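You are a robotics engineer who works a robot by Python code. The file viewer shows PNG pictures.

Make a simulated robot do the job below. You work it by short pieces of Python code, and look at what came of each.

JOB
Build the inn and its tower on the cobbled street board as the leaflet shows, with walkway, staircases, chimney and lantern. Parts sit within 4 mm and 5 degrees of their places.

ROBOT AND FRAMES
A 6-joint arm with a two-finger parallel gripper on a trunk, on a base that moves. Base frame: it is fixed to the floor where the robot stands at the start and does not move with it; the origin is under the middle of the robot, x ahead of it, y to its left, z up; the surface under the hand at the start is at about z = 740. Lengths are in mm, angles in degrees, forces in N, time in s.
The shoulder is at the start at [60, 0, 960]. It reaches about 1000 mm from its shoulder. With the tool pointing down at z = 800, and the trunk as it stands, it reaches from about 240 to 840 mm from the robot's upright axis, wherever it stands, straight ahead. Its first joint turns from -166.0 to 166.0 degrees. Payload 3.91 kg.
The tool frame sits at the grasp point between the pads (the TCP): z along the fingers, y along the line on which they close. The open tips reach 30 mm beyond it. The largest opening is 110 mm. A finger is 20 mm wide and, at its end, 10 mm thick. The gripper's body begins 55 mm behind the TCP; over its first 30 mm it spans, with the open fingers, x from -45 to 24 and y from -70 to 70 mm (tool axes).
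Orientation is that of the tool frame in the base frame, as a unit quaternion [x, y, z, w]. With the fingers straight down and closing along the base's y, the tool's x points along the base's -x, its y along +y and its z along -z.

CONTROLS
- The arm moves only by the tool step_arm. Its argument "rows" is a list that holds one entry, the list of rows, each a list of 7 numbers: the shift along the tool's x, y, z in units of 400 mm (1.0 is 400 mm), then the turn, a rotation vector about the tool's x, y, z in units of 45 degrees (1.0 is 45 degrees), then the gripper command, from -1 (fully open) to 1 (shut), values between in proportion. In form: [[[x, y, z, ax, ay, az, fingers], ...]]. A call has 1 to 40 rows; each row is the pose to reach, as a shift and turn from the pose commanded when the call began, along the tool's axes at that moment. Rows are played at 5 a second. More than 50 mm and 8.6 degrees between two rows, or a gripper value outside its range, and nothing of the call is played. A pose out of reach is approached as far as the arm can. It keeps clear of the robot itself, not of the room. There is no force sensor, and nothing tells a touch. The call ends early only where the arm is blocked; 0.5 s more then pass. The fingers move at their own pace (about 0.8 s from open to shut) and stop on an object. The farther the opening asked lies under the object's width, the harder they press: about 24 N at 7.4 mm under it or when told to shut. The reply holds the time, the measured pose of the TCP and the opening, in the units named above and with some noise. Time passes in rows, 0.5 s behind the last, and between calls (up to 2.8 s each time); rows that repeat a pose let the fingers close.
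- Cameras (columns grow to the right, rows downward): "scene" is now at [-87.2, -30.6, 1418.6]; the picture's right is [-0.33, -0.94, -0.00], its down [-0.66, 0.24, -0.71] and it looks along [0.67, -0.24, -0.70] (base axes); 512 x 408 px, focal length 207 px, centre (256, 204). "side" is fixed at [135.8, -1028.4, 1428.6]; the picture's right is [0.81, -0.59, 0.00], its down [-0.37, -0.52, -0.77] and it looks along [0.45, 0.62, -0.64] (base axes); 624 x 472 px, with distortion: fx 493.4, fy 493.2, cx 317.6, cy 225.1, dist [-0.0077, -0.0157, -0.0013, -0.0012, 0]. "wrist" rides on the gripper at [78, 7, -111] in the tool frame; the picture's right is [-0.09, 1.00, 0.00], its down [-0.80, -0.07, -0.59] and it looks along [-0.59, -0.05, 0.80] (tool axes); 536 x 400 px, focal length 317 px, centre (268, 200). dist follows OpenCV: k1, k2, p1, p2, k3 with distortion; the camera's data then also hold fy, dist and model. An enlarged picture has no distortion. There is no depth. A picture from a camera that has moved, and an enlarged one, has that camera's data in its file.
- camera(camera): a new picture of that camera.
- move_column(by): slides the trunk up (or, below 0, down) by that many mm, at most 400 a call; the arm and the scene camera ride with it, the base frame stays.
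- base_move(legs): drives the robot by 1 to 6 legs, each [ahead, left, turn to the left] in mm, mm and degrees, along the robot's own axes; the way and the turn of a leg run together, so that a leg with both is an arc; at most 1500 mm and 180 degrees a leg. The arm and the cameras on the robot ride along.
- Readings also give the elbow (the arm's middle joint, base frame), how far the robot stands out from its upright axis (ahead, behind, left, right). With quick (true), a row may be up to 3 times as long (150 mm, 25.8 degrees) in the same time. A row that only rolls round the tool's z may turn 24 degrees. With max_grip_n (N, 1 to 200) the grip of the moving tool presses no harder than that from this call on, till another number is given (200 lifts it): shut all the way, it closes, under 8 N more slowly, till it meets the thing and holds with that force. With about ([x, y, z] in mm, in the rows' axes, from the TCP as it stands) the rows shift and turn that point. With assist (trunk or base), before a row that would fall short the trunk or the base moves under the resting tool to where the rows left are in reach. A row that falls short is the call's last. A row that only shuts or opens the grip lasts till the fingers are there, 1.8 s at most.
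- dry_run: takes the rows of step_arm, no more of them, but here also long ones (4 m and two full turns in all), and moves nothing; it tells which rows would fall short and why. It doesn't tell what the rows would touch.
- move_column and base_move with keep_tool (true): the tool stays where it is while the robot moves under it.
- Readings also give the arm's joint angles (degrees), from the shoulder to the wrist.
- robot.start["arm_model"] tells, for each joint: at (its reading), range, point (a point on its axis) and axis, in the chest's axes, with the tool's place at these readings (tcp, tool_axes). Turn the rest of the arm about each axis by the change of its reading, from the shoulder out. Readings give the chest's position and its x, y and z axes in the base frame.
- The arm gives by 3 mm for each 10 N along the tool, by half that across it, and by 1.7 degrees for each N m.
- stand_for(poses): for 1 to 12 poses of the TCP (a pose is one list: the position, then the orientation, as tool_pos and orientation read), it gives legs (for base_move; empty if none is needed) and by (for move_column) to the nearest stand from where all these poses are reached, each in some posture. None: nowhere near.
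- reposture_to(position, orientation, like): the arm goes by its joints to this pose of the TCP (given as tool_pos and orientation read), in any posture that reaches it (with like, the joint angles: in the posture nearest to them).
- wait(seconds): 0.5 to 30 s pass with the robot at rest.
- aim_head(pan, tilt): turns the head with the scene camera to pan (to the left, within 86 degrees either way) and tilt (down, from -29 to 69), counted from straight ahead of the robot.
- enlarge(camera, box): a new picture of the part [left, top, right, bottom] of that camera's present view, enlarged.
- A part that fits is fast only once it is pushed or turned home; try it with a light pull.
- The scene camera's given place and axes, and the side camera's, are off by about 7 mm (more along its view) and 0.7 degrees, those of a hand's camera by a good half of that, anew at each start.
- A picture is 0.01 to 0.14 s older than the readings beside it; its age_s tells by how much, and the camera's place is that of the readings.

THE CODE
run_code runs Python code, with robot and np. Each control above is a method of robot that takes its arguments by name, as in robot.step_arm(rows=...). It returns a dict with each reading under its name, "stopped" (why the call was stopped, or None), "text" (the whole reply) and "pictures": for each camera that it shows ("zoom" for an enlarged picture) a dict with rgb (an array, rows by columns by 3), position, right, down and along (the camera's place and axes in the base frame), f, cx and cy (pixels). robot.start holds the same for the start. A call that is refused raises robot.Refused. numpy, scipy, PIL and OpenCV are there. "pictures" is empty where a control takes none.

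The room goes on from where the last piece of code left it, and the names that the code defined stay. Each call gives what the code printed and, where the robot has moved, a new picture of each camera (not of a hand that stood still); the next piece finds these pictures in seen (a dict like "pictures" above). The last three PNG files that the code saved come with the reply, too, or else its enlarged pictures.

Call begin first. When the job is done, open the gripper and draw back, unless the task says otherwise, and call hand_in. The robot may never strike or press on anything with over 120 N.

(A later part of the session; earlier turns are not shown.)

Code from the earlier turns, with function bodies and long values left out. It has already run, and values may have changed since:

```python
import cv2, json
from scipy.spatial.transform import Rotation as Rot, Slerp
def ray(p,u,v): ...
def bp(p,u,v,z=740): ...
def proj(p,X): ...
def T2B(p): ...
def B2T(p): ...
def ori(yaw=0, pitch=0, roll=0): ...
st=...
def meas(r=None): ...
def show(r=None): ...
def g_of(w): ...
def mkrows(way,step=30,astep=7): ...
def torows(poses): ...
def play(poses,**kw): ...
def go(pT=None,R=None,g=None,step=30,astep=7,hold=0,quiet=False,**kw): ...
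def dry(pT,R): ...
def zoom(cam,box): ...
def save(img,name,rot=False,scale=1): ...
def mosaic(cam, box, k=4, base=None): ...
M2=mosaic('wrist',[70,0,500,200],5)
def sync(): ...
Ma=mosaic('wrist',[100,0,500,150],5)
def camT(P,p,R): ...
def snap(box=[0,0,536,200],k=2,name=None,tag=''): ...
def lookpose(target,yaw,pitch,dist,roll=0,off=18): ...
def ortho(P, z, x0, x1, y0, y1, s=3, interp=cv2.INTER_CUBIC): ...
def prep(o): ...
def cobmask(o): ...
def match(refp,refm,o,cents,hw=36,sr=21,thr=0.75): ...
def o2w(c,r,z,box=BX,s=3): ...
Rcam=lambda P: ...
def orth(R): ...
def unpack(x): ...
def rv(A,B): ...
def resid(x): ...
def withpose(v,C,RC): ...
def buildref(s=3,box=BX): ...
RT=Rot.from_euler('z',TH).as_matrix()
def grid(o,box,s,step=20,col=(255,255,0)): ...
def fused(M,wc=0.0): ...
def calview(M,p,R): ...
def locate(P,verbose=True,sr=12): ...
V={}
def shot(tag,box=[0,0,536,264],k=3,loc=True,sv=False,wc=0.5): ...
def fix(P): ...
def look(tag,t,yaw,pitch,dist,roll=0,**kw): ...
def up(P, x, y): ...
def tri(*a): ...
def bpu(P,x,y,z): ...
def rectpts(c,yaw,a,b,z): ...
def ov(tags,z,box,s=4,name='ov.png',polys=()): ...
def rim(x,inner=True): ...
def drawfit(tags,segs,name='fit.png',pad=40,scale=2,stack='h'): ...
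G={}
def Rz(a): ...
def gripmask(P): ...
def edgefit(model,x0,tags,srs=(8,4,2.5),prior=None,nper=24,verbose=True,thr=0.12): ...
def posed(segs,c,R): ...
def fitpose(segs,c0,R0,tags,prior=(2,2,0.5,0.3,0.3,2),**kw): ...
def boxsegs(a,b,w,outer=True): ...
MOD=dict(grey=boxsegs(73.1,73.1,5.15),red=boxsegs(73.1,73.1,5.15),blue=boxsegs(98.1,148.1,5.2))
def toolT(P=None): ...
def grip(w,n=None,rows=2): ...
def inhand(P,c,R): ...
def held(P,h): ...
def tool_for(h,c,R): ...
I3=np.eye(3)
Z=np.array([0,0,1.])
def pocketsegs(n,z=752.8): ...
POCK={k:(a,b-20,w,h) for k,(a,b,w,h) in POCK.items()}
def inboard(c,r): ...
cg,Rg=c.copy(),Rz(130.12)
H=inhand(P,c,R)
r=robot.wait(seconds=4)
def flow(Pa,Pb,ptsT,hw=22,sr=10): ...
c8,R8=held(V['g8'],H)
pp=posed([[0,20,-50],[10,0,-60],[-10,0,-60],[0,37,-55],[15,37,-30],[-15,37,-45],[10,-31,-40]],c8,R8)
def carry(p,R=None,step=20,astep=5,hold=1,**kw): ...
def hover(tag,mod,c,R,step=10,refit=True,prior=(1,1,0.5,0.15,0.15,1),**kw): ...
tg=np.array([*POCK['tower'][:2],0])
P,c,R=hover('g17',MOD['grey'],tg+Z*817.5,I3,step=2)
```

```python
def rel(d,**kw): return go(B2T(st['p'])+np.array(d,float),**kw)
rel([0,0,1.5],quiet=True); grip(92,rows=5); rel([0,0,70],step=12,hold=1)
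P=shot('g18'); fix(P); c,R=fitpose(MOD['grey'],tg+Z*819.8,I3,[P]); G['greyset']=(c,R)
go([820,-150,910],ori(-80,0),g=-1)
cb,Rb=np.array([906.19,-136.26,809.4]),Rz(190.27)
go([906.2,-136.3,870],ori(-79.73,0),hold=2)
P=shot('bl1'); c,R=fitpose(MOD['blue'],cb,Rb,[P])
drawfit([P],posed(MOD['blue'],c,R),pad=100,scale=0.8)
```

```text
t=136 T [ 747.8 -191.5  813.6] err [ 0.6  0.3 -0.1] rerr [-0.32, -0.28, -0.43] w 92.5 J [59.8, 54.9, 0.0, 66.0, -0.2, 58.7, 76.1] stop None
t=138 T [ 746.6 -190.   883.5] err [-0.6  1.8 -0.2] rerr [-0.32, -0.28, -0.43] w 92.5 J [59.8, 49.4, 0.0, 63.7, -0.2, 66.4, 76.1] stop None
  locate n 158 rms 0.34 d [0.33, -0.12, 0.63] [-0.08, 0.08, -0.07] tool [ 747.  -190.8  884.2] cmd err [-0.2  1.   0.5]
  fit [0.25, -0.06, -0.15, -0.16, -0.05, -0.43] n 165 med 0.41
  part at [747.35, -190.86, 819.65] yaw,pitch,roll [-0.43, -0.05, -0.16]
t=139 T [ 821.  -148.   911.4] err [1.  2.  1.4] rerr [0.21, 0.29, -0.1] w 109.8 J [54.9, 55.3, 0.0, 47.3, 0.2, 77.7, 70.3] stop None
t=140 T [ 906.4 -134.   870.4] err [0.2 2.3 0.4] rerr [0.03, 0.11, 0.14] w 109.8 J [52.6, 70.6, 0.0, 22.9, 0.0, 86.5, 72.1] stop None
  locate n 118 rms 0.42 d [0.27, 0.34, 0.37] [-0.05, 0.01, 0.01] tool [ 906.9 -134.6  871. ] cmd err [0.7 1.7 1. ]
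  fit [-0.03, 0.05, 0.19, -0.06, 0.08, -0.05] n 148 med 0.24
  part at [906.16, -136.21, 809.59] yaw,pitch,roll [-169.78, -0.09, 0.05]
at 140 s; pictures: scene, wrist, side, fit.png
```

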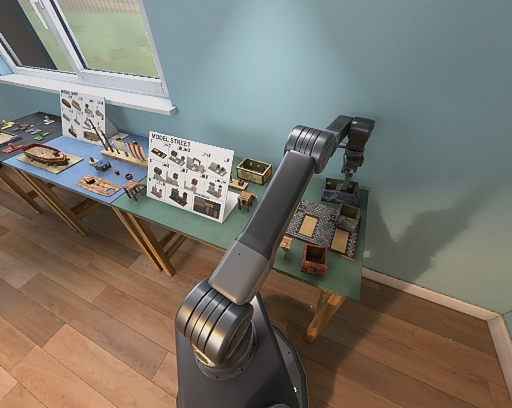

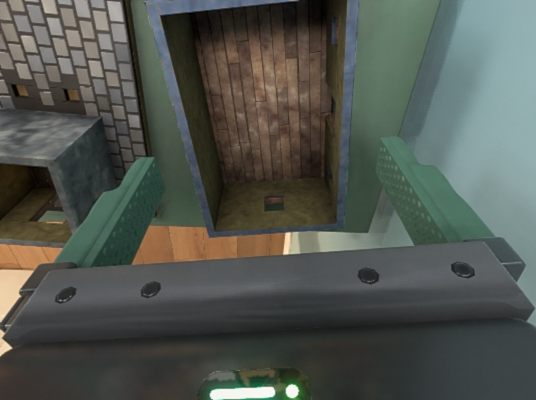

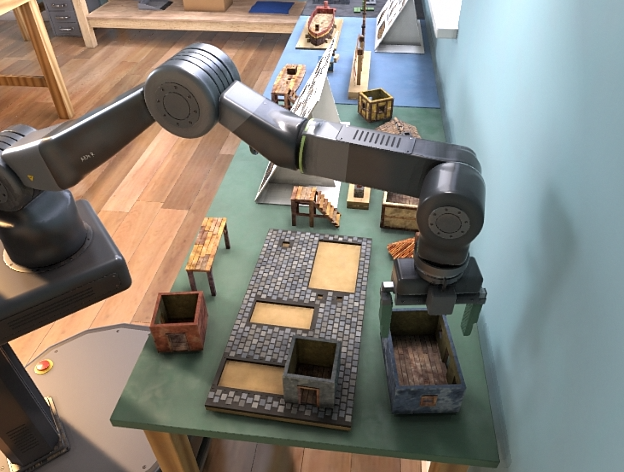

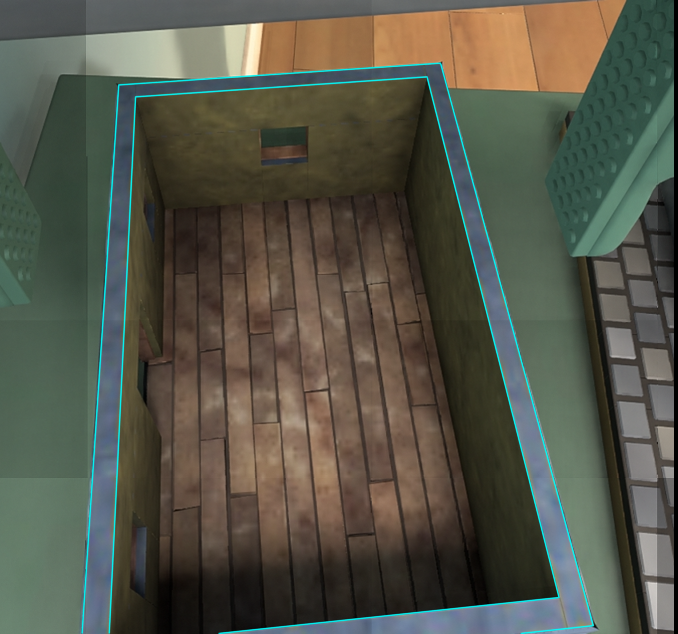

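```python
fix(P); cb,Rb=c,Rz(190.24)
gp=cb+Rz(10.24)@[0.6,6,0]
go([gp[0],gp[1],843],ori(-79.76,0),step=12,hold=1)
P=shot('bl2'); c,R=fitpose(MOD['blue'],cb,Rb,[P]); fix(P)
go([gp[0],gp[1],807],step=8,hold=1)
grip(0,rows=6)
P=shot('bl3'); c,R=fitpose(MOD['blue'],cb,Rb,[P],prior=(2,2,0.3,0.1,0.1,2)); H=inhand(P,c,R)
ppb=posed([[0,0,-62],[20,20,-62],[-20,20,-62],[15,-30,-62],[-15,-30,-62],[0,68,-55]],c,R)
carry([gp[0],gp[1],835],step=6)
P=shot('bl4'); print(flow(V['bl3'],P,ppb)); c,R=fitpose(MOD['blue'],*held(P,H),[P],prior=(2,2,2,1,1,2)); inhand(P,c,R)
drawfit([P],posed(MOD['blue'],c,R),pad=100,scale=0.7)
```

```text
t=141 T [ 905.8 -131.6  842.8] err [ 0.1 -1.4 -0.2] rerr [0.03, 0.11, 0.17] w 109.8 J [52.4, 71.4, 0.0, 25.9, 0.0, 82.7, 72.4] stop None
  locate n 101 rms 0.46 d [-0.49, 0.67, -0.33] [-0.06, -0.02, 0.03] tool [ 905.  -131.   842.1] cmd err [-0.7 -0.8 -0.9]
  fit [0.0, 0.19, 0.1, -0.16, 0.0, 0.02] n 128 med 0.46
  part at [906.16, -136.02, 809.69] yaw,pitch,roll [-169.74, -0.03, 0.16]
t=143 T [ 906.7 -130.1  805.2] err [ 1.   0.1 -1.8] rerr [0.03, -0.0, -0.11] w 109.8 J [52.4, 73.8, 0.0, 26.8, 0.0, 79.4, 72.4] stop None
t=144 T [ 905.5 -130.8  807.3] err [-0.2 -0.6  0.3] rerr [0.3, -0.32, 0.04] w 99.6 J [52.4, 73.6, 0.0, 27.0, 0.3, 79.1, 72.3] stop None
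  locate n 65 rms 0.45 d [0.43, 0.32, -0.97] [-0.02, -0.03, -0.07] tool [ 906.4 -130.6  806.6] cmd err [ 0.7 -0.4 -0.4]
  fit [1.16, 0.33, 0.22, -0.05, -0.03, 0.07] n 82 med 0.47
  part at [907.32, -135.88, 809.81] yaw,pitch,roll [-169.69, 0.02, 0.05]
  in hand [-5.32, -0.01, -3.19] rot [-89.84, 0.22, -179.71]
t=146 T [ 907.8 -130.6  835.5] err [ 2.1 -0.4  0.5] rerr [0.3, -0.32, 0.04] w 99.6 J [52.4, 72.0, 0.0, 25.7, 0.3, 82.1, 72.3] stop None
  locate n 94 rms 0.49 d [-0.4, -0.19, -0.61] [0.0, 0.03, -0.1] tool [ 907.  -130.9  835. ] cmd err [ 1.3 -0.7 -0. ]
[(0, 0, 1.0), (0, -1, 0.99), (0, 0, 1.0), (0, 0, 1.0), (0, 0, 1.0), (0, 0, 0.98)]
  fit [-0.08, 0.0, 0.23, -0.09, -0.42, 0.04] n 81 med 0.44
  part at [907.85, -136.16, 838.34] yaw,pitch,roll [-169.66, 0.39, 0.17]
  in hand [-5.3, -0.09, -3.42] rot [-89.88, -0.19, -179.55]
at 146 s; pictures: scene, wrist, side, fit.png
```

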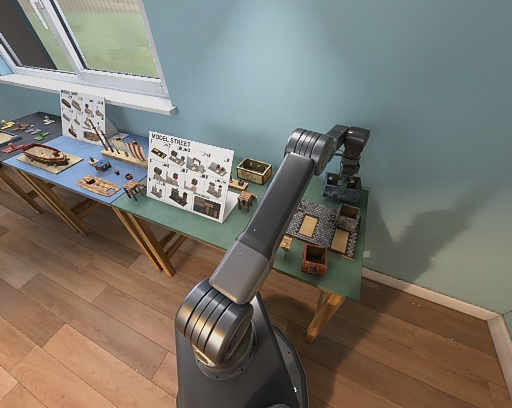

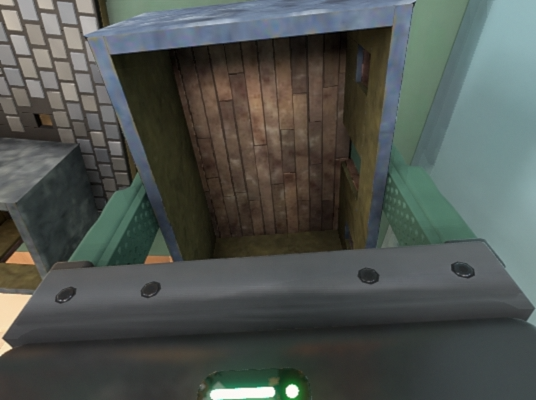

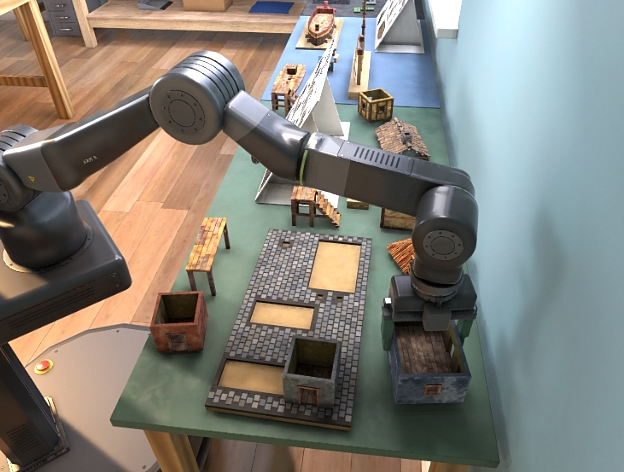

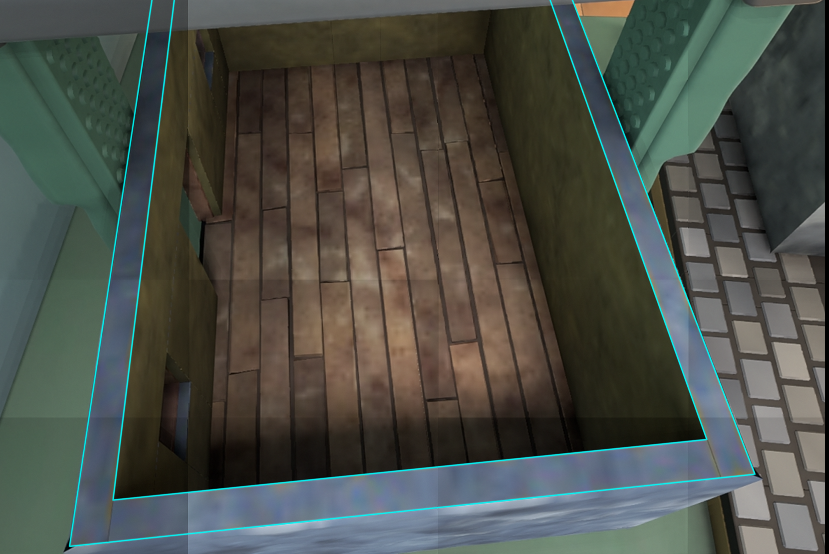

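```python
fix(P)
carry([885,-55,838],ori(-80,0))
carry([740,10,838],ori(-70,0))
carry([735,15,838],ori(10,0),astep=6)
carry([735,20,838],ori(90,0),astep=6)
tg=np.array([*POCK['inn'][:2],0])
P,c,R=hover('bl5',MOD['blue'],tg+Z*834,I3,step=15); fix(P); print(flow(V['bl3'],P,ppb))
P,c,R=hover('bl6',MOD['blue'],tg+Z*827.5,I3,step=4)
drawfit([P],list(posed(MOD['blue'],c,R))+pocketsegs('inn')+pocketsegs('lant'),pad=300,scale=0.7)
```

```text
t=147 T [883.  -54.  838.7] err [-2.   1.   0.7] rerr [-0.21, -0.29, -0.05] w 99.6 J [46.5, 65.5, 0.0, 38.9, -0.2, 75.1, 78.8] stop None
t=149 T [739.2  11.6 836.3] err [-0.8  1.6 -1.7] rerr [-0.2, 0.16, -0.2] w 99.6 J [40.0, 48.2, 0.0, 75.4, -0.2, 56.3, 75.5] stop None
t=152 T [734.   15.7 838. ] err [-1.   0.7  0. ] rerr [-0.21, 0.15, -0.36] w 99.6 J [39.5, 47.7, 0.0, 76.4, -0.3, 56.0, -3.7] stop None
t=156 T [735.   21.8 837.3] err [ 0.   1.8 -0.7] rerr [-0.36, 0.02, -0.2] w 99.6 J [39.0, 47.8, 0.0, 76.3, -0.3, 56.0, -83.3] stop None
  locate n 160 rms 0.25 d [1.01, 0.11, -0.21] [-0.04, 0.1, 0.02] tool [747.9  74.  830.3] cmd err [ 0.7  1.3 -0.6]
  part at [747.96, 79.38, 833.61] yaw,pitch,roll [-0.05, 0.11, -0.21]
  -> bl5 off target [0.71, 1.28, -0.39] rot [-0.21, 0.11, -0.05] meas err [-1.1  2.5 -0.6] w 99.6
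[(0, 1, 0.92), (0, -1, 0.97), (0, -1, 0.97), (0, 1, 0.88), (0, 2, 0.85), (0, 1, 0.62)]
  locate n 157 rms 0.27 d [0.66, -0.54, 0.31] [-0.09, 0.12, 0.02] tool [746.6  72.1 823.7] cmd err [-0.7 -0.6 -0.6]
  part at [746.57, 77.47, 827.0] yaw,pitch,roll [-0.03, 0.17, -0.25]
  -> bl6 off target [-0.68, -0.63, -0.5] rot [-0.25, 0.17, -0.03] meas err [-2.1  0.4 -0.8] w 99.6
at 158 s; pictures: scene, wrist, side, fit.png
```

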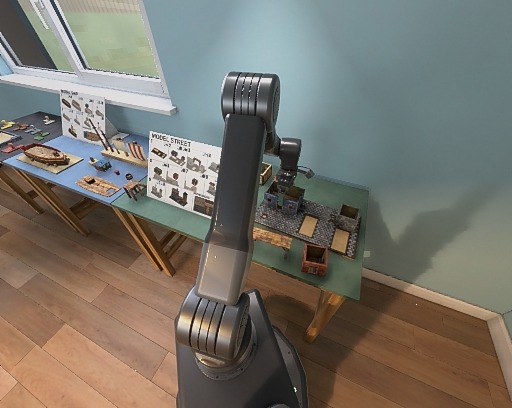

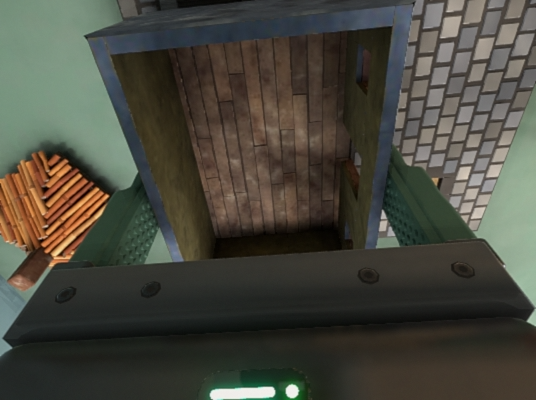

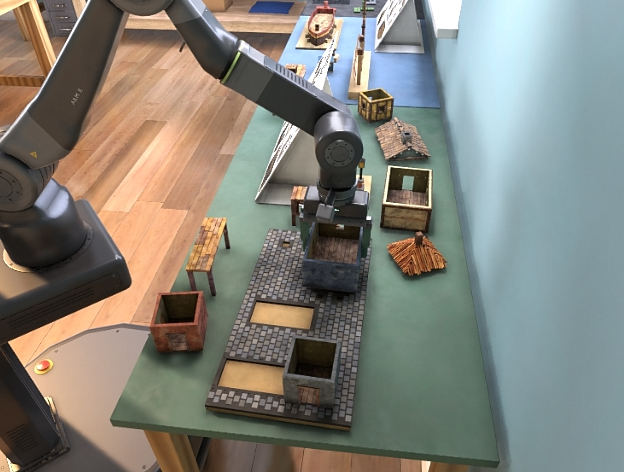

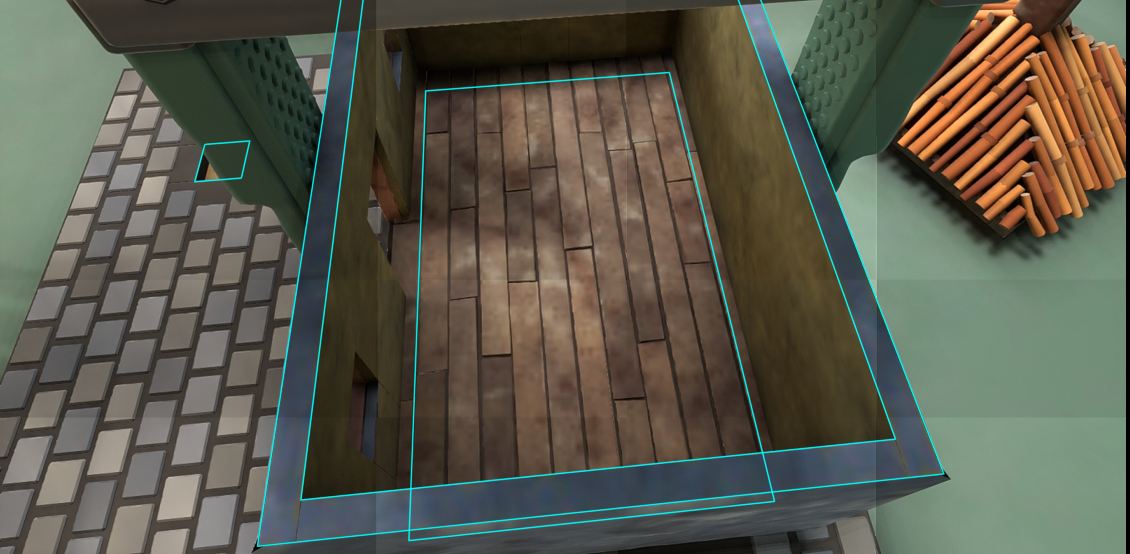

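```python
def fix(P,gain=1.0):
    st['p']=st['p']+gain*(P['pt']-st['p']); st['R']=Rot.from_rotvec(gain*Rot.from_matrix(P['Rt']@st['R'].T).as_rotvec()).as_matrix()@st['R']
def dot(): save(np.zeros((8,8,3),'u1'),'dot.png')
fix(P,0.6)
P,c,R=hover('bl7',MOD['blue'],tg+Z*825.5,I3,step=2); fix(P,0.4)
P,c,R=hover('bl8',MOD['blue'],tg+Z*822,I3,step=2)
if c[2]<823.5:
    P,c,R=hover('bl9',MOD['blue'],tg+Z*817.8,I3,step=2)
dot()
```

```text
locate n 158 rms 0.29 d [-0.0, -0.23, 0.54] [-0.08, 0.12, -0.01] tool [747.5  72.3 822.1] cmd err [ 0.2 -0.5 -0.2]
  part at [747.49, 77.65, 825.47] yaw,pitch,roll [-0.04, -0.19, -0.06]
  -> bl7 off target [0.24, -0.45, -0.03] rot [-0.06, -0.19, -0.04] meas err [-0.6 -0.4 -0.5] w 99.6
  locate n 156 rms 0.27 d [0.36, -0.16, -0.16] [-0.03, 0.13, 0.06] tool [747.3  72.4 818.6] cmd err [ 0.1 -0.3 -0.2]
  part at [747.34, 77.75, 821.97] yaw,pitch,roll [0.01, -0.21, 0.05]
  -> bl8 off target [0.09, -0.35, -0.03] rot [0.05, -0.21, 0.01] meas err [-0.2  0.4  0.1] w 99.6
  locate n 152 rms 0.30 d [0.01, -0.39, 0.28] [-0.03, 0.11, 0.05] tool [747.6  72.9 816.5] cmd err [0.3 0.1 1.8]
  part at [747.6, 78.22, 819.77] yaw,pitch,roll [0.02, 0.11, -0.09]
  -> bl9 off target [0.35, 0.12, 1.97] rot [-0.09, 0.11, 0.02] meas err [-0.4  1.2  1.9] w 99.6
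at 160 s; pictures: scene, wrist, side, dot.png
```

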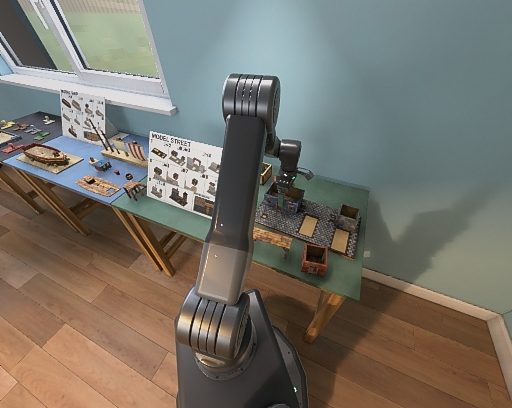

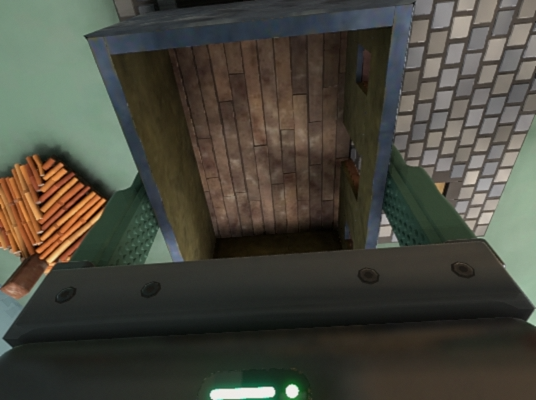

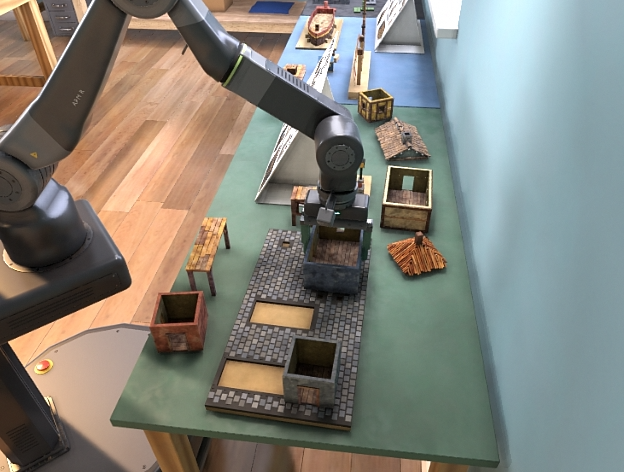

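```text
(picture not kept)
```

```python
rel([0,0,1.5],quiet=True); grip(110,rows=5); rel([0,0,80],step=12,hold=1)
P=shot('bl10'); fix(P); c,R=fitpose(MOD['blue'],tg+Z*819.8,I3,[P]); G['blueset']=(c,R)
go([600,30,930],ori(30,0))
look('w1',[506,41,775],0,25,270)
look('w2',[520,41,775],-100,15,270)
a=M2['rgb'][::-1,::-1][420:570,1520:1800]; b=Ma['rgb'][::-1,::-1][460:600,640:920]
o=ortho(V['n2'],812.2,460,550,-50,130,s=5)
W=1120
save(np.vstack([cv2.resize(a,None,fx=4,fy=4,interpolation=cv2.INTER_CUBIC),cv2.resize(o,(W,560))]),'cmp.png')
sg=rim(np.r_[G['walk'],0],False)
drawfit(['w1','w2'],sg,pad=130,scale=0.9)
```

```text
t=162 T [746.8  74.6 816.3] err [-0.4  1.8  0.2] rerr [0.01, 0.02, 0.04] w 109.8 J [34.0, 51.2, 0.0, 73.7, -0.2, 55.4, -78.6] stop None
t=165 T [747.9  72.8 897.3] err [0.7 0.  1.2] rerr [0.01, 0.02, 0.04] w 109.8 J [34.1, 44.7, 0.0, 70.5, -0.2, 65.1, -78.8] stop None
  locate n 223 rms 0.26 d [1.07, -0.28, -0.0] [-0.01, 0.1, -0.03] tool [748.6  72.1 896.3] cmd err [ 1.4 -0.7  0.2]
  fit [0.57, -0.07, 0.35, -0.22, -0.06, -0.09] n 169 med 0.48
  part at [747.82, 78.03, 820.15] yaw,pitch,roll [-0.09, -0.06, -0.22]
t=167 T [599.5  31.2 930.1] err [-0.5  1.2  0.1] rerr [0.03, -0.41, -0.23] w 109.8 J [35.8, 25.4, 0.0, 96.9, -0.1, 57.2, -20.3] stop None
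t=169 T [439.4  34.6 903.7] err [-0.   0.6 -1.1] rerr [0.22, -0.03, 0.4] w 109.8 J [26.0, 3.7, 0.0, 142.2, -37.3, 12.8, 53.9] stop None
  locate n 555 rms 0.12 d [-0.65, 0.42, -1.33] [0.05, -0.02, -0.05] tool [438.9  34.8 902.2] cmd err [-0.5  0.8 -2.7]
t=174 T [520.7  86.2 912.8] err [ 0.1  1.7 -1.6] rerr [0.11, 0.08, 0.13] w 109.8 J [18.1, 22.7, 0.0, 108.8, -13.8, 58.5, 135.3] stop None
  locate n 371 rms 0.19 d [0.57, 0.79, 0.69] [0.06, 0.07, 0.08] tool [521.2  86.6 913.6] cmd err [ 0.7  2.1 -0.8]
at 174 s; pictures: scene, wrist, side, cmp.png, fit.png
```

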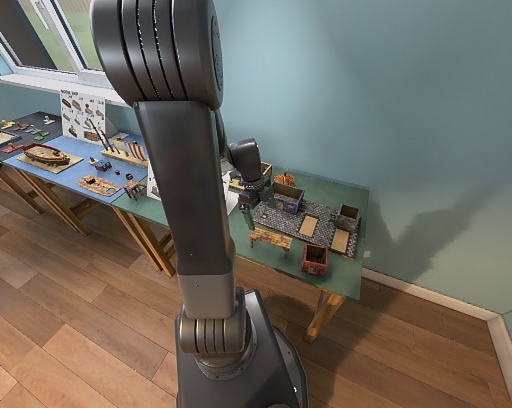

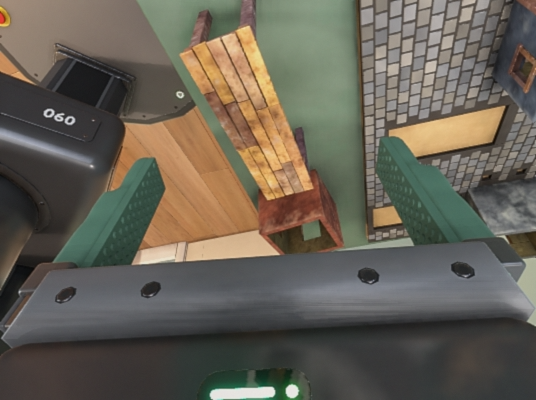

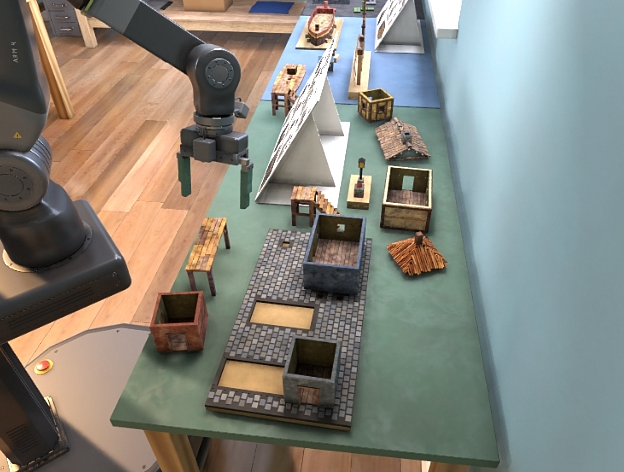

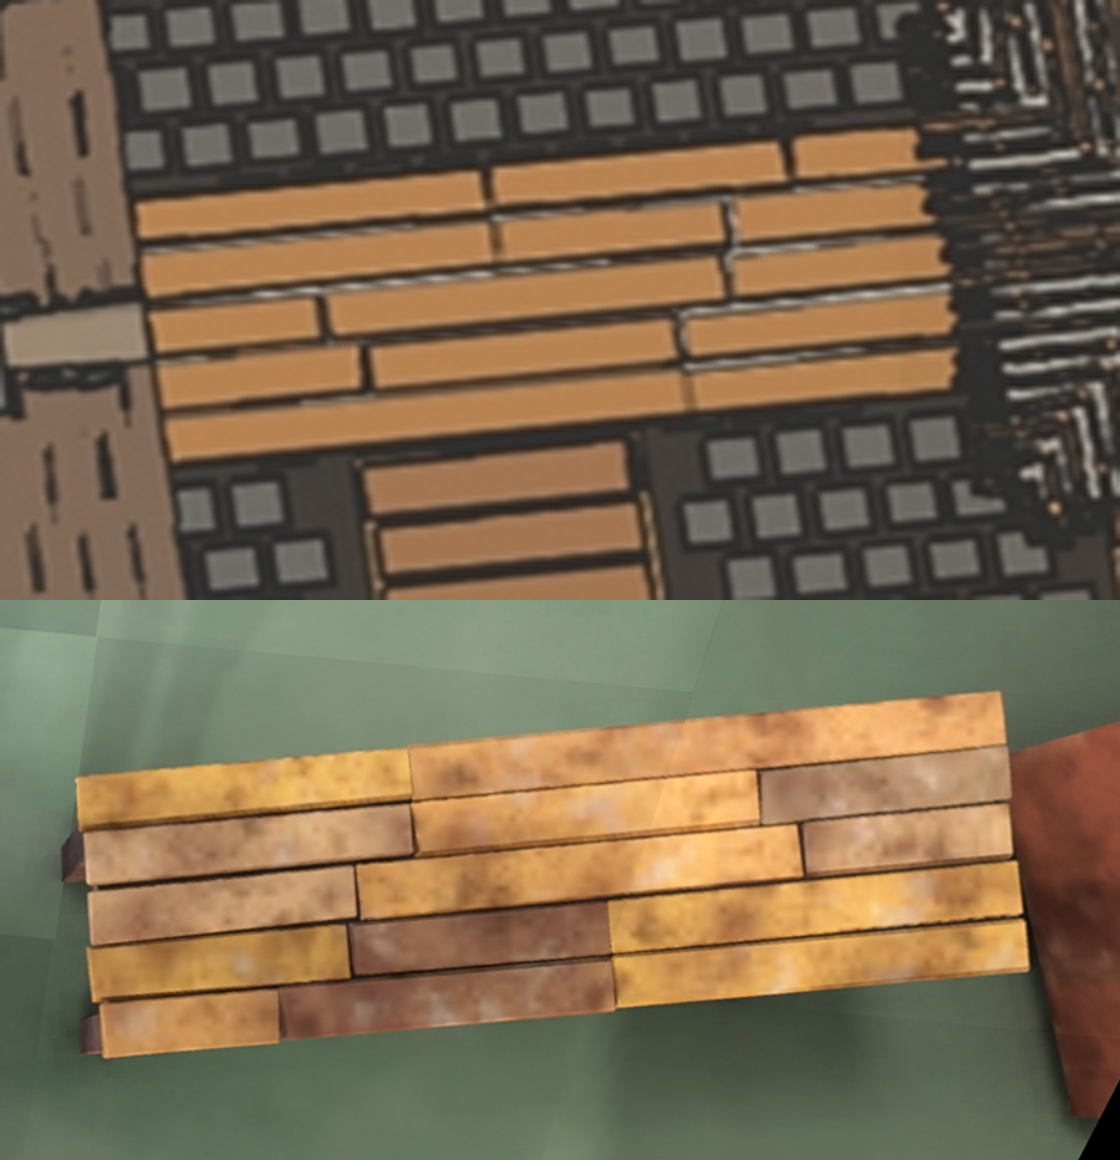

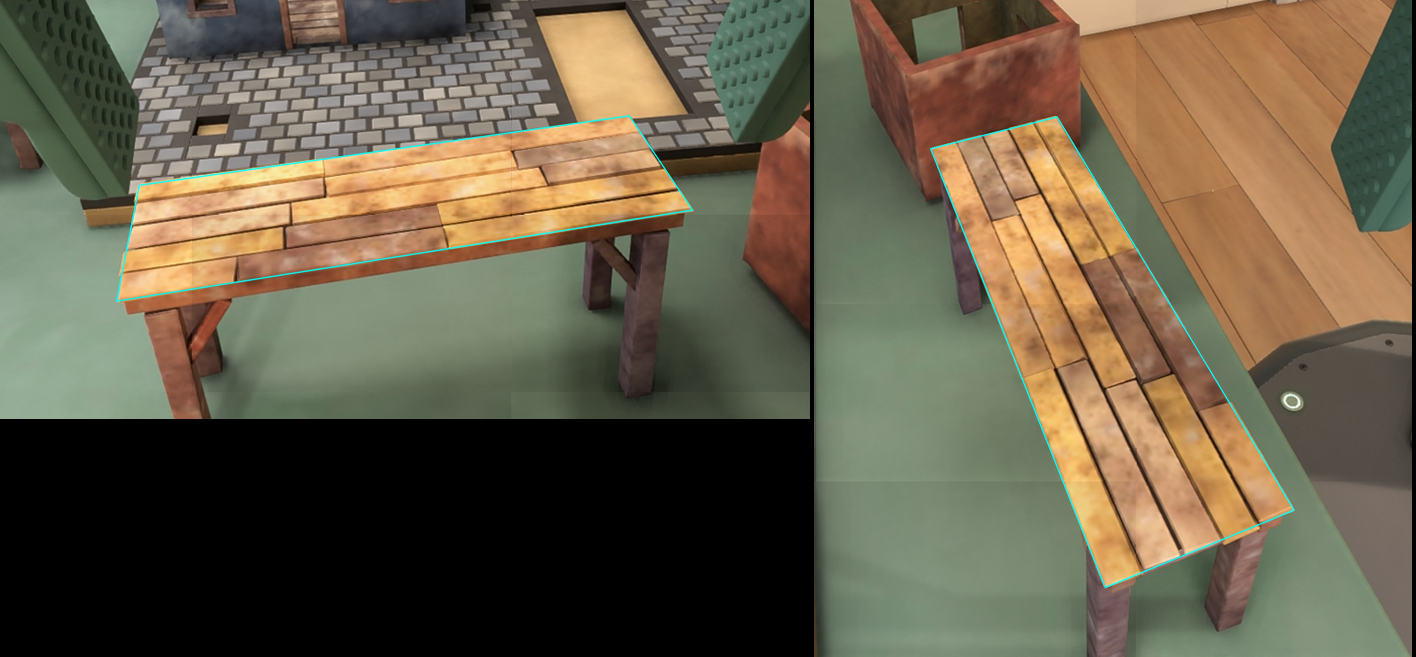

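```python
def cub(cx,cy,a,b,z0,z1,top=False):
    q0=rectpts([cx,cy],0,a,b,z0); q1=rectpts([cx,cy],0,a,b,z1)
    return [(q0[i],q1[i]) for i in range(4)]+[(q0[i],q0[(i+1)%4]) for i in range(4)]+([(q1[i],q1[(i+1)%4]) for i in range(4)] if top else [])
def walkmod(s=7,dx=18,dy=65.5,h=74.2):
    L=rim([0,0,0,45.3,149.3,0,0],False)
    for sx in (-1,1):
        for sy in (-1,1): L+=cub(sx*dx,sy*dy,s,s,-h,-25)
    return np.array(L)
cw=np.array([505.95,41.22,812.2]); Rw=Rz(185.41)
drawfit(['w1','w2'],posed(walkmod(),cw,Rw),pad=20,scale=1.3)
```

```text
at 174 s; pictures: fit.png
```

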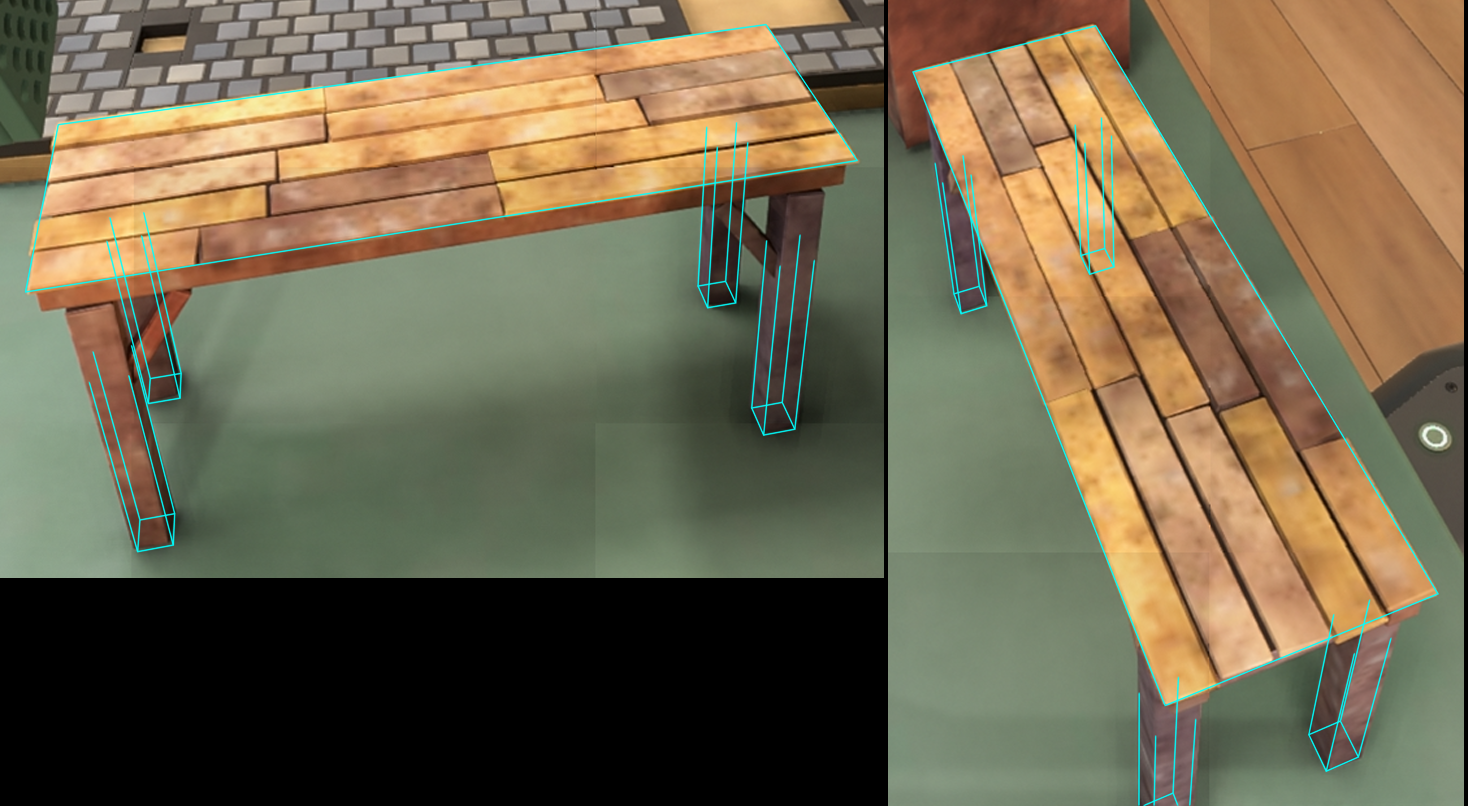

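```python
MOD['walk']=np.array(rim([0,0,0,45.3,149.3,0,0],False))
fix(V['w2'])
gp=cw+Rz(5.41)@[0,6,0]
go([gp[0],gp[1],870],ori(-84.59,0),g=g_of(75),hold=2)
P=shot('w3'); c,R=fitpose(MOD['walk'],cw,Rw,[P],prior=(1,1,0.3,0.1,0.1,1)); fix(P)
go([gp[0],gp[1],818],step=10,hold=1)
grip(0,rows=6)
P=shot('w4'); c,R=fitpose(MOD['walk'],cw,Rw,[P],prior=(2,2,0.3,0.1,0.1,2)); H=inhand(P,c,R)
ppw=posed([[0,0,0],[10,-20,0],[-10,-20,0],[10,-55,0],[-10,-55,0],[0,20,0]],c,R)
carry([gp[0],gp[1],850],step=6)
P=shot('w5'); print(flow(V['w4'],P,ppw)); c,R=fitpose(MOD['walk'],*held(P,H),[P],prior=(2,2,2,1,1,2)); inhand(P,c,R)
drawfit([P],posed(walkmod(),*held(P,H)),pad=100,scale=0.9)
```

```text
t=175 T [505.7  45.4 870.5] err [ 0.3 -1.8  0.5] rerr [-0.37, -0.35, 0.18] w 75.0 J [30.4, 22.6, 0.0, 115.4, -0.6, 41.7, 99.7] stop None
  locate n 347 rms 0.22 d [0.17, -0.34, -0.36] [0.13, -0.08, 0.05] tool [505.5  44.8 870.2] cmd err [ 0.1 -2.4  0.2]
  fit [-0.03, -0.07, 0.08, 0.03, 0.01, 0.12] n 71 med 0.43
  part at [505.92, 41.15, 812.28] yaw,pitch,roll [-174.47, -0.0, -0.03]
t=177 T [505.1  47.9 817.6] err [-0.2  0.7 -0.4] rerr [-0.17, 0.2, -0.1] w 75.0 J [29.7, 30.6, 0.0, 117.8, -1.0, 31.4, 100.9] stop None
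t=178 T [505.3  47.7 817.9] err [-0.1  0.5 -0.1] rerr [0.13, 0.34, 0.0] w 45.1 J [30.0, 30.6, 0.0, 117.6, -0.2, 31.7, 99.9] stop None
  locate n 212 rms 0.21 d [-0.2, 0.41, 0.09] [0.1, -0.01, 0.04] tool [504.9  48.3 818.1] cmd err [-0.5  1.1  0.1]
  fit [-0.4, -0.03, 0.14, 0.04, 0.0, 0.2] n 34 med 0.94
  part at [505.55, 41.19, 812.34] yaw,pitch,roll [-174.39, 0.0, -0.04]
  in hand [-7.1, -0.06, 5.79] rot [-89.97, 0.08, -180.0]
t=180 T [502.1  48.1 850.2] err [-3.3  0.9  0.2] rerr [0.16, 0.45, 0.0] w 45.1 J [30.1, 25.6, 0.0, 116.3, -0.2, 38.0, 99.7] stop None
  locate n 294 rms 0.25 d [1.22, 0.16, 0.15] [0.07, -0.07, -0.03] tool [504.7  47.5 850. ] cmd err [-0.7  0.3 -0. ]
[(0, 0, 1.0), (0, -1, 0.91), (0, 0, 1.0), (0, 0, 1.0), (0, 0, 1.0), (0, 0, 1.0)]
  fit [0.01, 0.08, -0.19, 0.85, -0.08, -0.03] n 34 med 0.65
  part at [505.36, 40.51, 844.0] yaw,pitch,roll [-174.41, 0.13, -0.84]
  in hand [-7.02, -0.04, 5.98] rot [-89.94, -0.09, 179.16]
at 180 s; pictures: scene, wrist, side, fit.png
```

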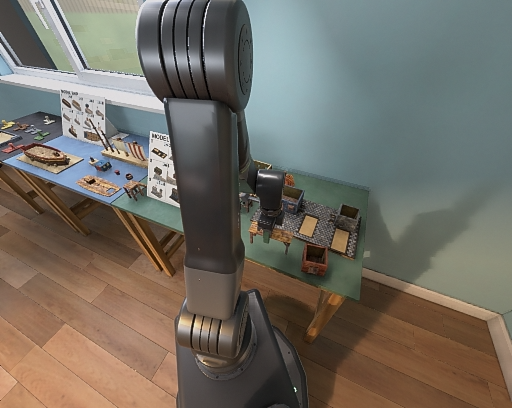

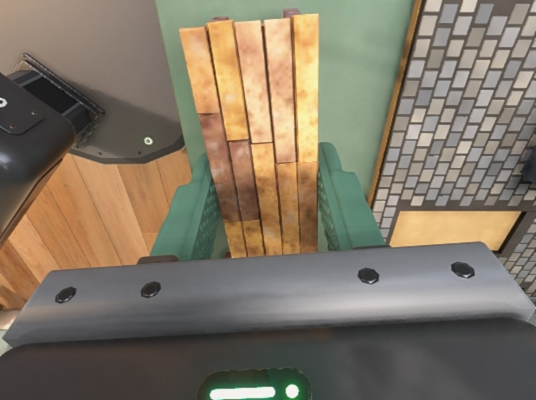

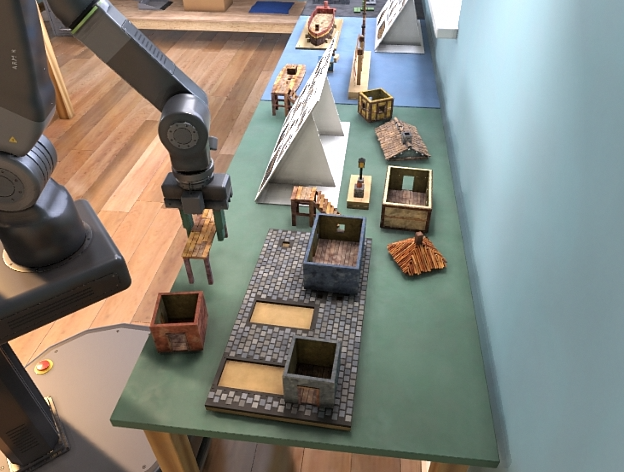

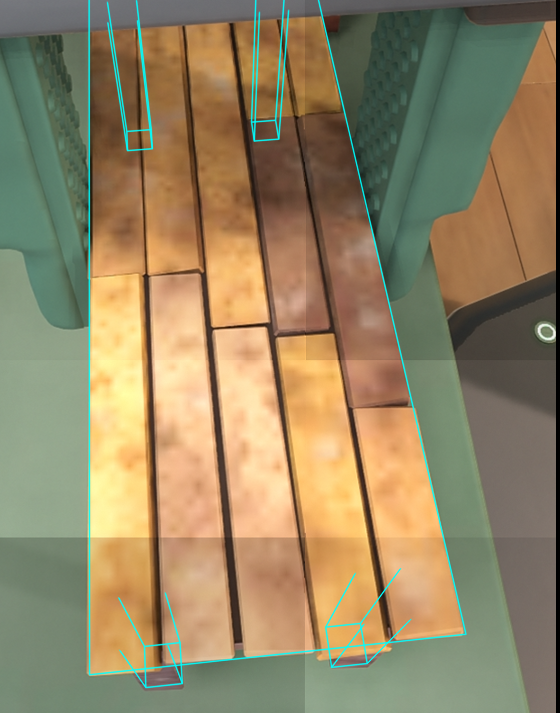

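```python
fix(P)
carry([595,50,850],ori(-70,0))
carry([595,50,850],ori(10,0),astep=6)
carry([595,40,850],ori(90,0),astep=6)
tg=np.array([747.25,-75.0,0])
P,c,R=hover('w6',MOD['walk'],np.array([640,-75,846]),I3,step=20,refit=False); fix(P); print(flow(V['w4'],P,ppw))
P,c,R=hover('w7',MOD['walk'],tg+Z*842,I3,step=15,refit=False); fix(P,0.8)
P,c,R=hover('w8',MOD['walk'],tg+Z*831,I3,step=4,refit=False); print(flow(V['w4'],P,ppw))
drawfit([P],list(posed(walkmod(),c,R))+sum([pocketsegs(h) for h in ('h1','h2','h3','h4')],[]),pad=200,scale=0.9)
z=zoom('side',[270,270,390,390]); save(z['rgb'],'z.png')
```

```text
t=182 T [594.6  50.6 848.9] err [-0.4  0.6 -1.1] rerr [-0.14, -0.09, -0.45] w 45.1 J [32.9, 33.8, 0.0, 101.7, -0.3, 44.4, 83.0] stop None
t=185 T [594.8  49.8 849.2] err [-0.2 -0.2 -0.8] rerr [-0.26, 0.25, -0.36] w 45.1 J [32.9, 33.8, 0.0, 101.4, -0.4, 44.9, 3.0] stop None
t=188 T [594.5  40.4 847.6] err [-0.5  0.4 -2.4] rerr [-0.17, 0.19, -0.2] w 45.1 J [34.4, 33.8, 0.0, 101.5, -0.3, 44.8, -78.6] stop None
  locate n 302 rms 0.23 d [0.39, -0.95, 0.7] [0.04, 0.19, 0.14] tool [640.4 -83.9 852.5] cmd err [ 0.4 -1.8  0.7]
  -> w6 off target [0.42, -1.89, 0.66] rot [-0.49, 0.06, 0.1] meas err [-0.2 -0.7  0.5] w 45.1
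[(0, 0, 0.99), (0, -3, 0.94), (1, 1, 0.94), (0, 0, 1.0), (0, 0, 0.99), (0, 0, 0.95)]
  locate n 251 rms 0.19 d [0.22, 0.13, -0.07] [0.01, 0.04, -0.02] tool [747.8 -80.7 846.7] cmd err [ 0.6  1.4 -1. ]
  -> w7 off target [0.6, 1.44, -1.02] rot [0.22, -0.13, 0.08] meas err [-0.   2.4 -1.4] w 45.1
  locate n 215 rms 0.18 d [-0.15, -0.5, -0.5] [0.05, 0.07, 0.0] tool [746.7 -81.9 835.6] cmd err [-0.5  0.2 -1.2]
  -> w8 off target [-0.48, 0.18, -1.17] rot [0.19, -0.06, -0.42] meas err [-0.9  2.   0.1] w 45.1
[(0, 0, 0.99), (0, -3, 0.98), (1, 1, 0.94), (1, 1, 1.0), (0, 0, 0.98), (0, -1, 0.94)]
at 193 s; pictures: scene, wrist, side, fit.png, z.png
```

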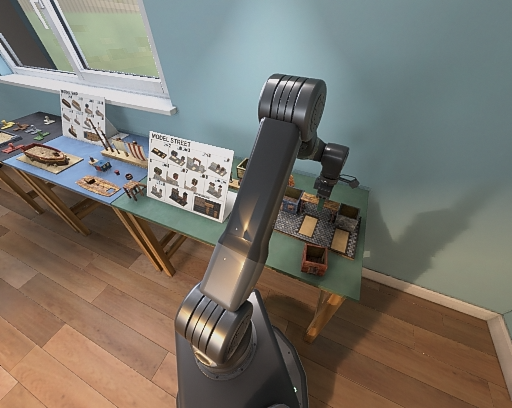

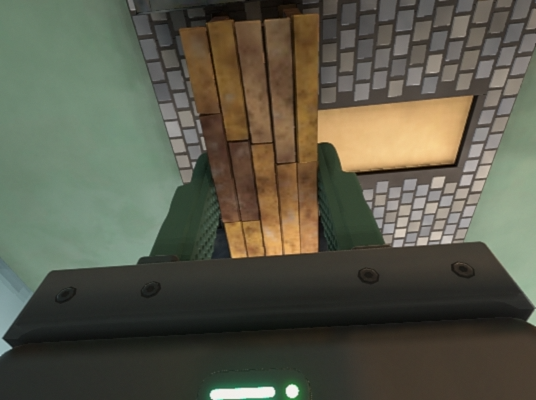

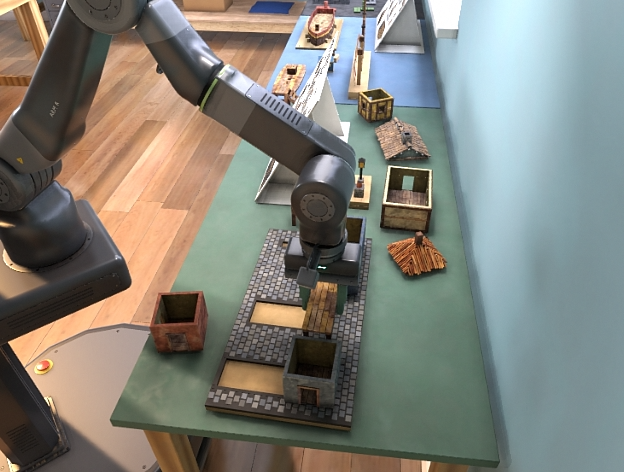

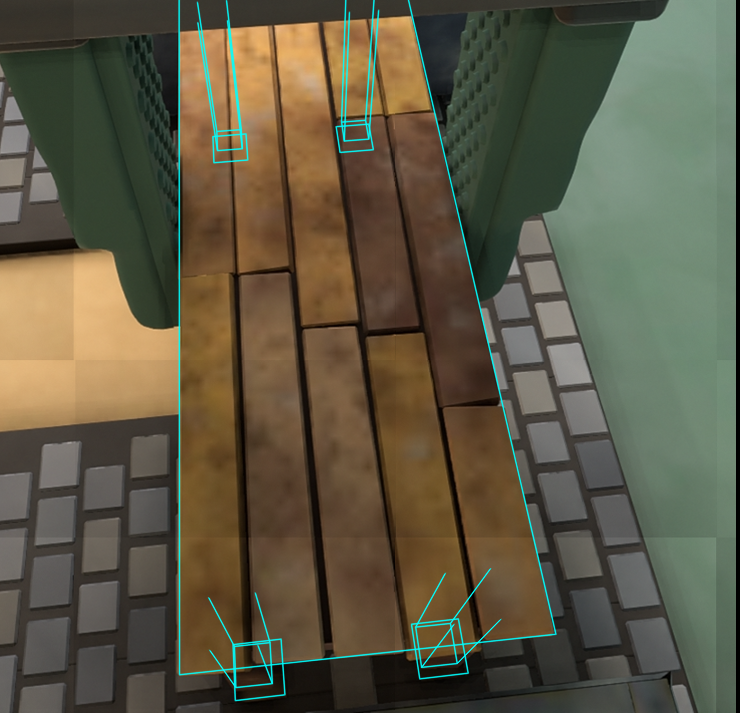

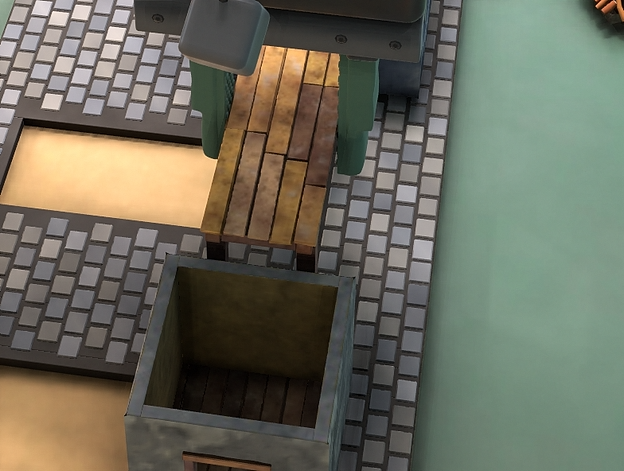

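```python
fix(P,0.7)
P,c,R=hover('w9',MOD['walk'],tg+Z*828.5,I3,step=2,refit=False); fix(P,0.4)
P,c,R=hover('w10',MOD['walk'],tg+Z*824.5,I3,step=2,refit=False); print(flow(V['w4'],P,ppw))
if c[2]<825.8:
    P,c,R=hover('w11',MOD['walk'],tg+Z*820.8,I3,step=2,refit=False); print(flow(V['w4'],P,ppw))
    fitpose(MOD['walk'],c,R,[P],prior=(1,1,2,0.5,0.3,1))
dot()
```

```text
locate n 240 rms 0.24 d [-0.3, -0.09, 0.09] [0.08, 0.11, 0.03] tool [746.6 -82.2 834.3] cmd err [-0.6 -0.1  0. ]
  -> w9 off target [-0.63, -0.05, 0.04] rot [0.2, 0.06, 0.09] meas err [-1.2  0.6  0.5] w 45.1
  locate n 210 rms 0.25 d [0.1, -0.09, 0.02] [0.04, 0.05, -0.03] tool [747.4 -82.1 830.3] cmd err [ 0.2 -0.  -0. ]
  -> w10 off target [0.15, -0.01, -0.0] rot [0.19, 0.03, 0.09] meas err [-0.7  0.3 -0.2] w 45.1
[(0, 0, 0.99), (1, 1, 0.92), (1, 1, 0.95), (0, -1, 1.0), (0, 0, 0.99), (0, -1, 0.93)]
  locate n 231 rms 0.23 d [0.34, -0.45, -0.0] [0.09, 0.08, 0.06] tool [748.  -81.5 827.2] cmd err [0.8 0.6 0.6]
  -> w11 off target [0.74, 0.58, 0.65] rot [0.2, 0.06, 0.09] meas err [0.7 1.6 0.8] w 45.1
[(0, 0, 0.98), (0, -2, 0.99), (1, 1, 0.95), (0, 0, 1.0), (0, 0, 0.99), (0, -1, 0.94)]
  fit [-0.12, 0.01, 0.12, -0.32, -0.01, 0.07] n 33 med 0.70
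  part at [747.87, -74.41, 821.57] yaw,pitch,roll [0.16, 0.05, -0.11]
at 196 s; pictures: scene, wrist, side, dot.png
```

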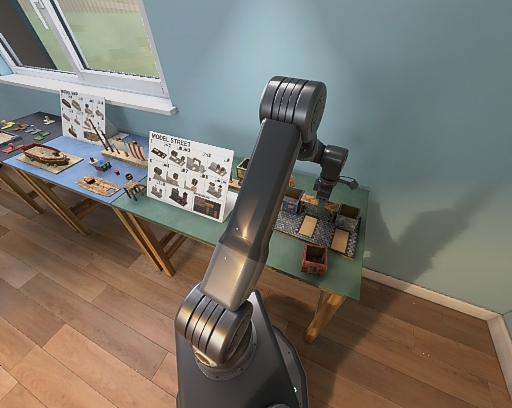

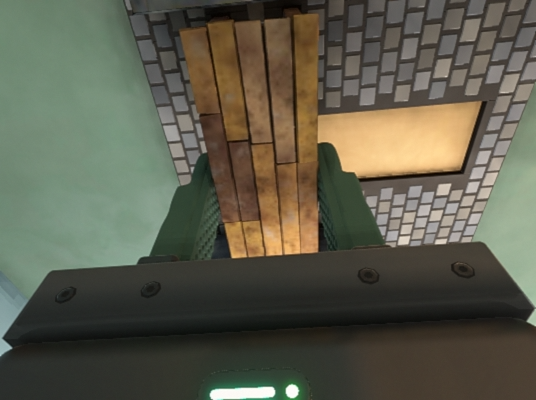

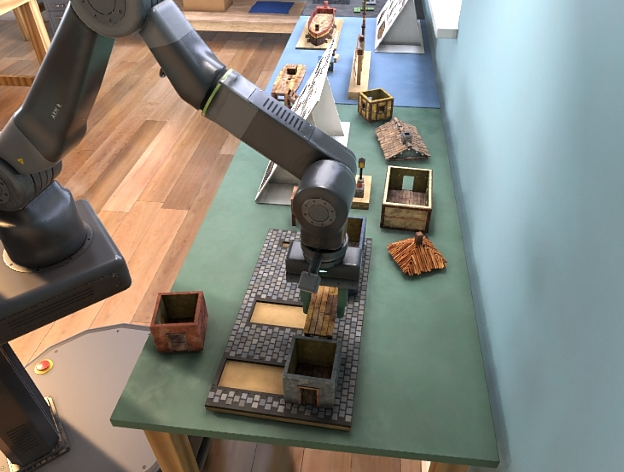

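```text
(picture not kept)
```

```python
rel([0,0,0.5],quiet=True); grip(70,rows=5); rel([0,0,70],step=12,hold=1)
P=shot('w12'); fix(P); G['walkset']=fitpose(MOD['walk'],tg+Z*821.6,I3,[P],prior=(2,2,2,1,1,2))
go([700,60,950],ori(90,0),g=-1)
look('s1',[685,235,790],90,25,300,sv=True)
look('s2',[685,235,790],50,20,310)
look('s3',[685,235,790],130,20,310)
go([680,100,1000],ori(90,50)); shot('s4',sv=True);
```

```text
t=198 T [747.9 -80.6 827.4] err [0.7 1.5 0.3] rerr [-0.1, -0.03, 0.03] w 70.4 J [49.4, 50.9, 0.0, 71.9, -0.1, 57.2, -94.2] stop None
t=200 T [745.8 -81.8 896.8] err [-1.4  0.3 -0.3] rerr [-0.06, 0.07, 0.03] w 70.4 J [49.4, 45.2, 0.0, 69.4, -0.1, 65.4, -94.2] stop None
  locate n 267 rms 0.24 d [-0.14, 0.1, -0.14] [0.04, 0.03, -0.04] tool [746.4 -81.8 896.8] cmd err [-0.8  0.3 -0.3]
  fit [0.55, -0.6, 0.38, 0.51, 0.12, 0.04] n 74 med 0.47
  part at [747.8, -75.6, 821.98] yaw,pitch,roll [0.04, 0.12, 0.51]
t=201 T [701.   62.  951.3] err [1.  2.  1.3] rerr [-0.21, 0.09, 0.05] w 110.1 J [34.2, 35.4, 0.0, 76.8, -0.2, 67.8, -78.9] stop None
t=203 T [692.2 149.  942.4] err [0.2 1.  0.6] rerr [0.09, -0.09, 0.08] w 110.1 J [34.8, 35.7, 0.0, 76.5, 27.3, 65.5, -90.6] stop None
  locate: too few 0
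t=204 T [640.6 170.4 958.5] err [1.4 0.8 1.8] rerr [-0.04, 0.21, -0.16] w 110.1 J [24.6, 24.6, 0.0, 92.3, 13.4, 46.3, -37.0] stop None
  locate: too few 6
t=208 T [741.9 179.6 958.1] err [0.4 1.1 1.4] rerr [0.19, 0.14, -0.16] w 110.1 J [30.4, 46.4, 0.0, 55.1, 18.2, 87.4, -117.2] stop None
  locate n 48 rms 0.20 d [0.41, -0.94, 0.04] [-0.02, -0.0, -0.02] tool [742.2 177.8 958. ] cmd err [ 0.7 -0.7  1.4]
t=210 T [ 679.4  100.4 1002.7] err [-0.6  0.4  2.7] rerr [0.13, 0.12, -0.31] w 110.1 J [50.0, 34.1, 0.0, 74.4, 50.6, 81.5, -107.2] stop None
  locate: too few 0
at 210 s; pictures: scene, wrist, side, s1.png, s4.png
```

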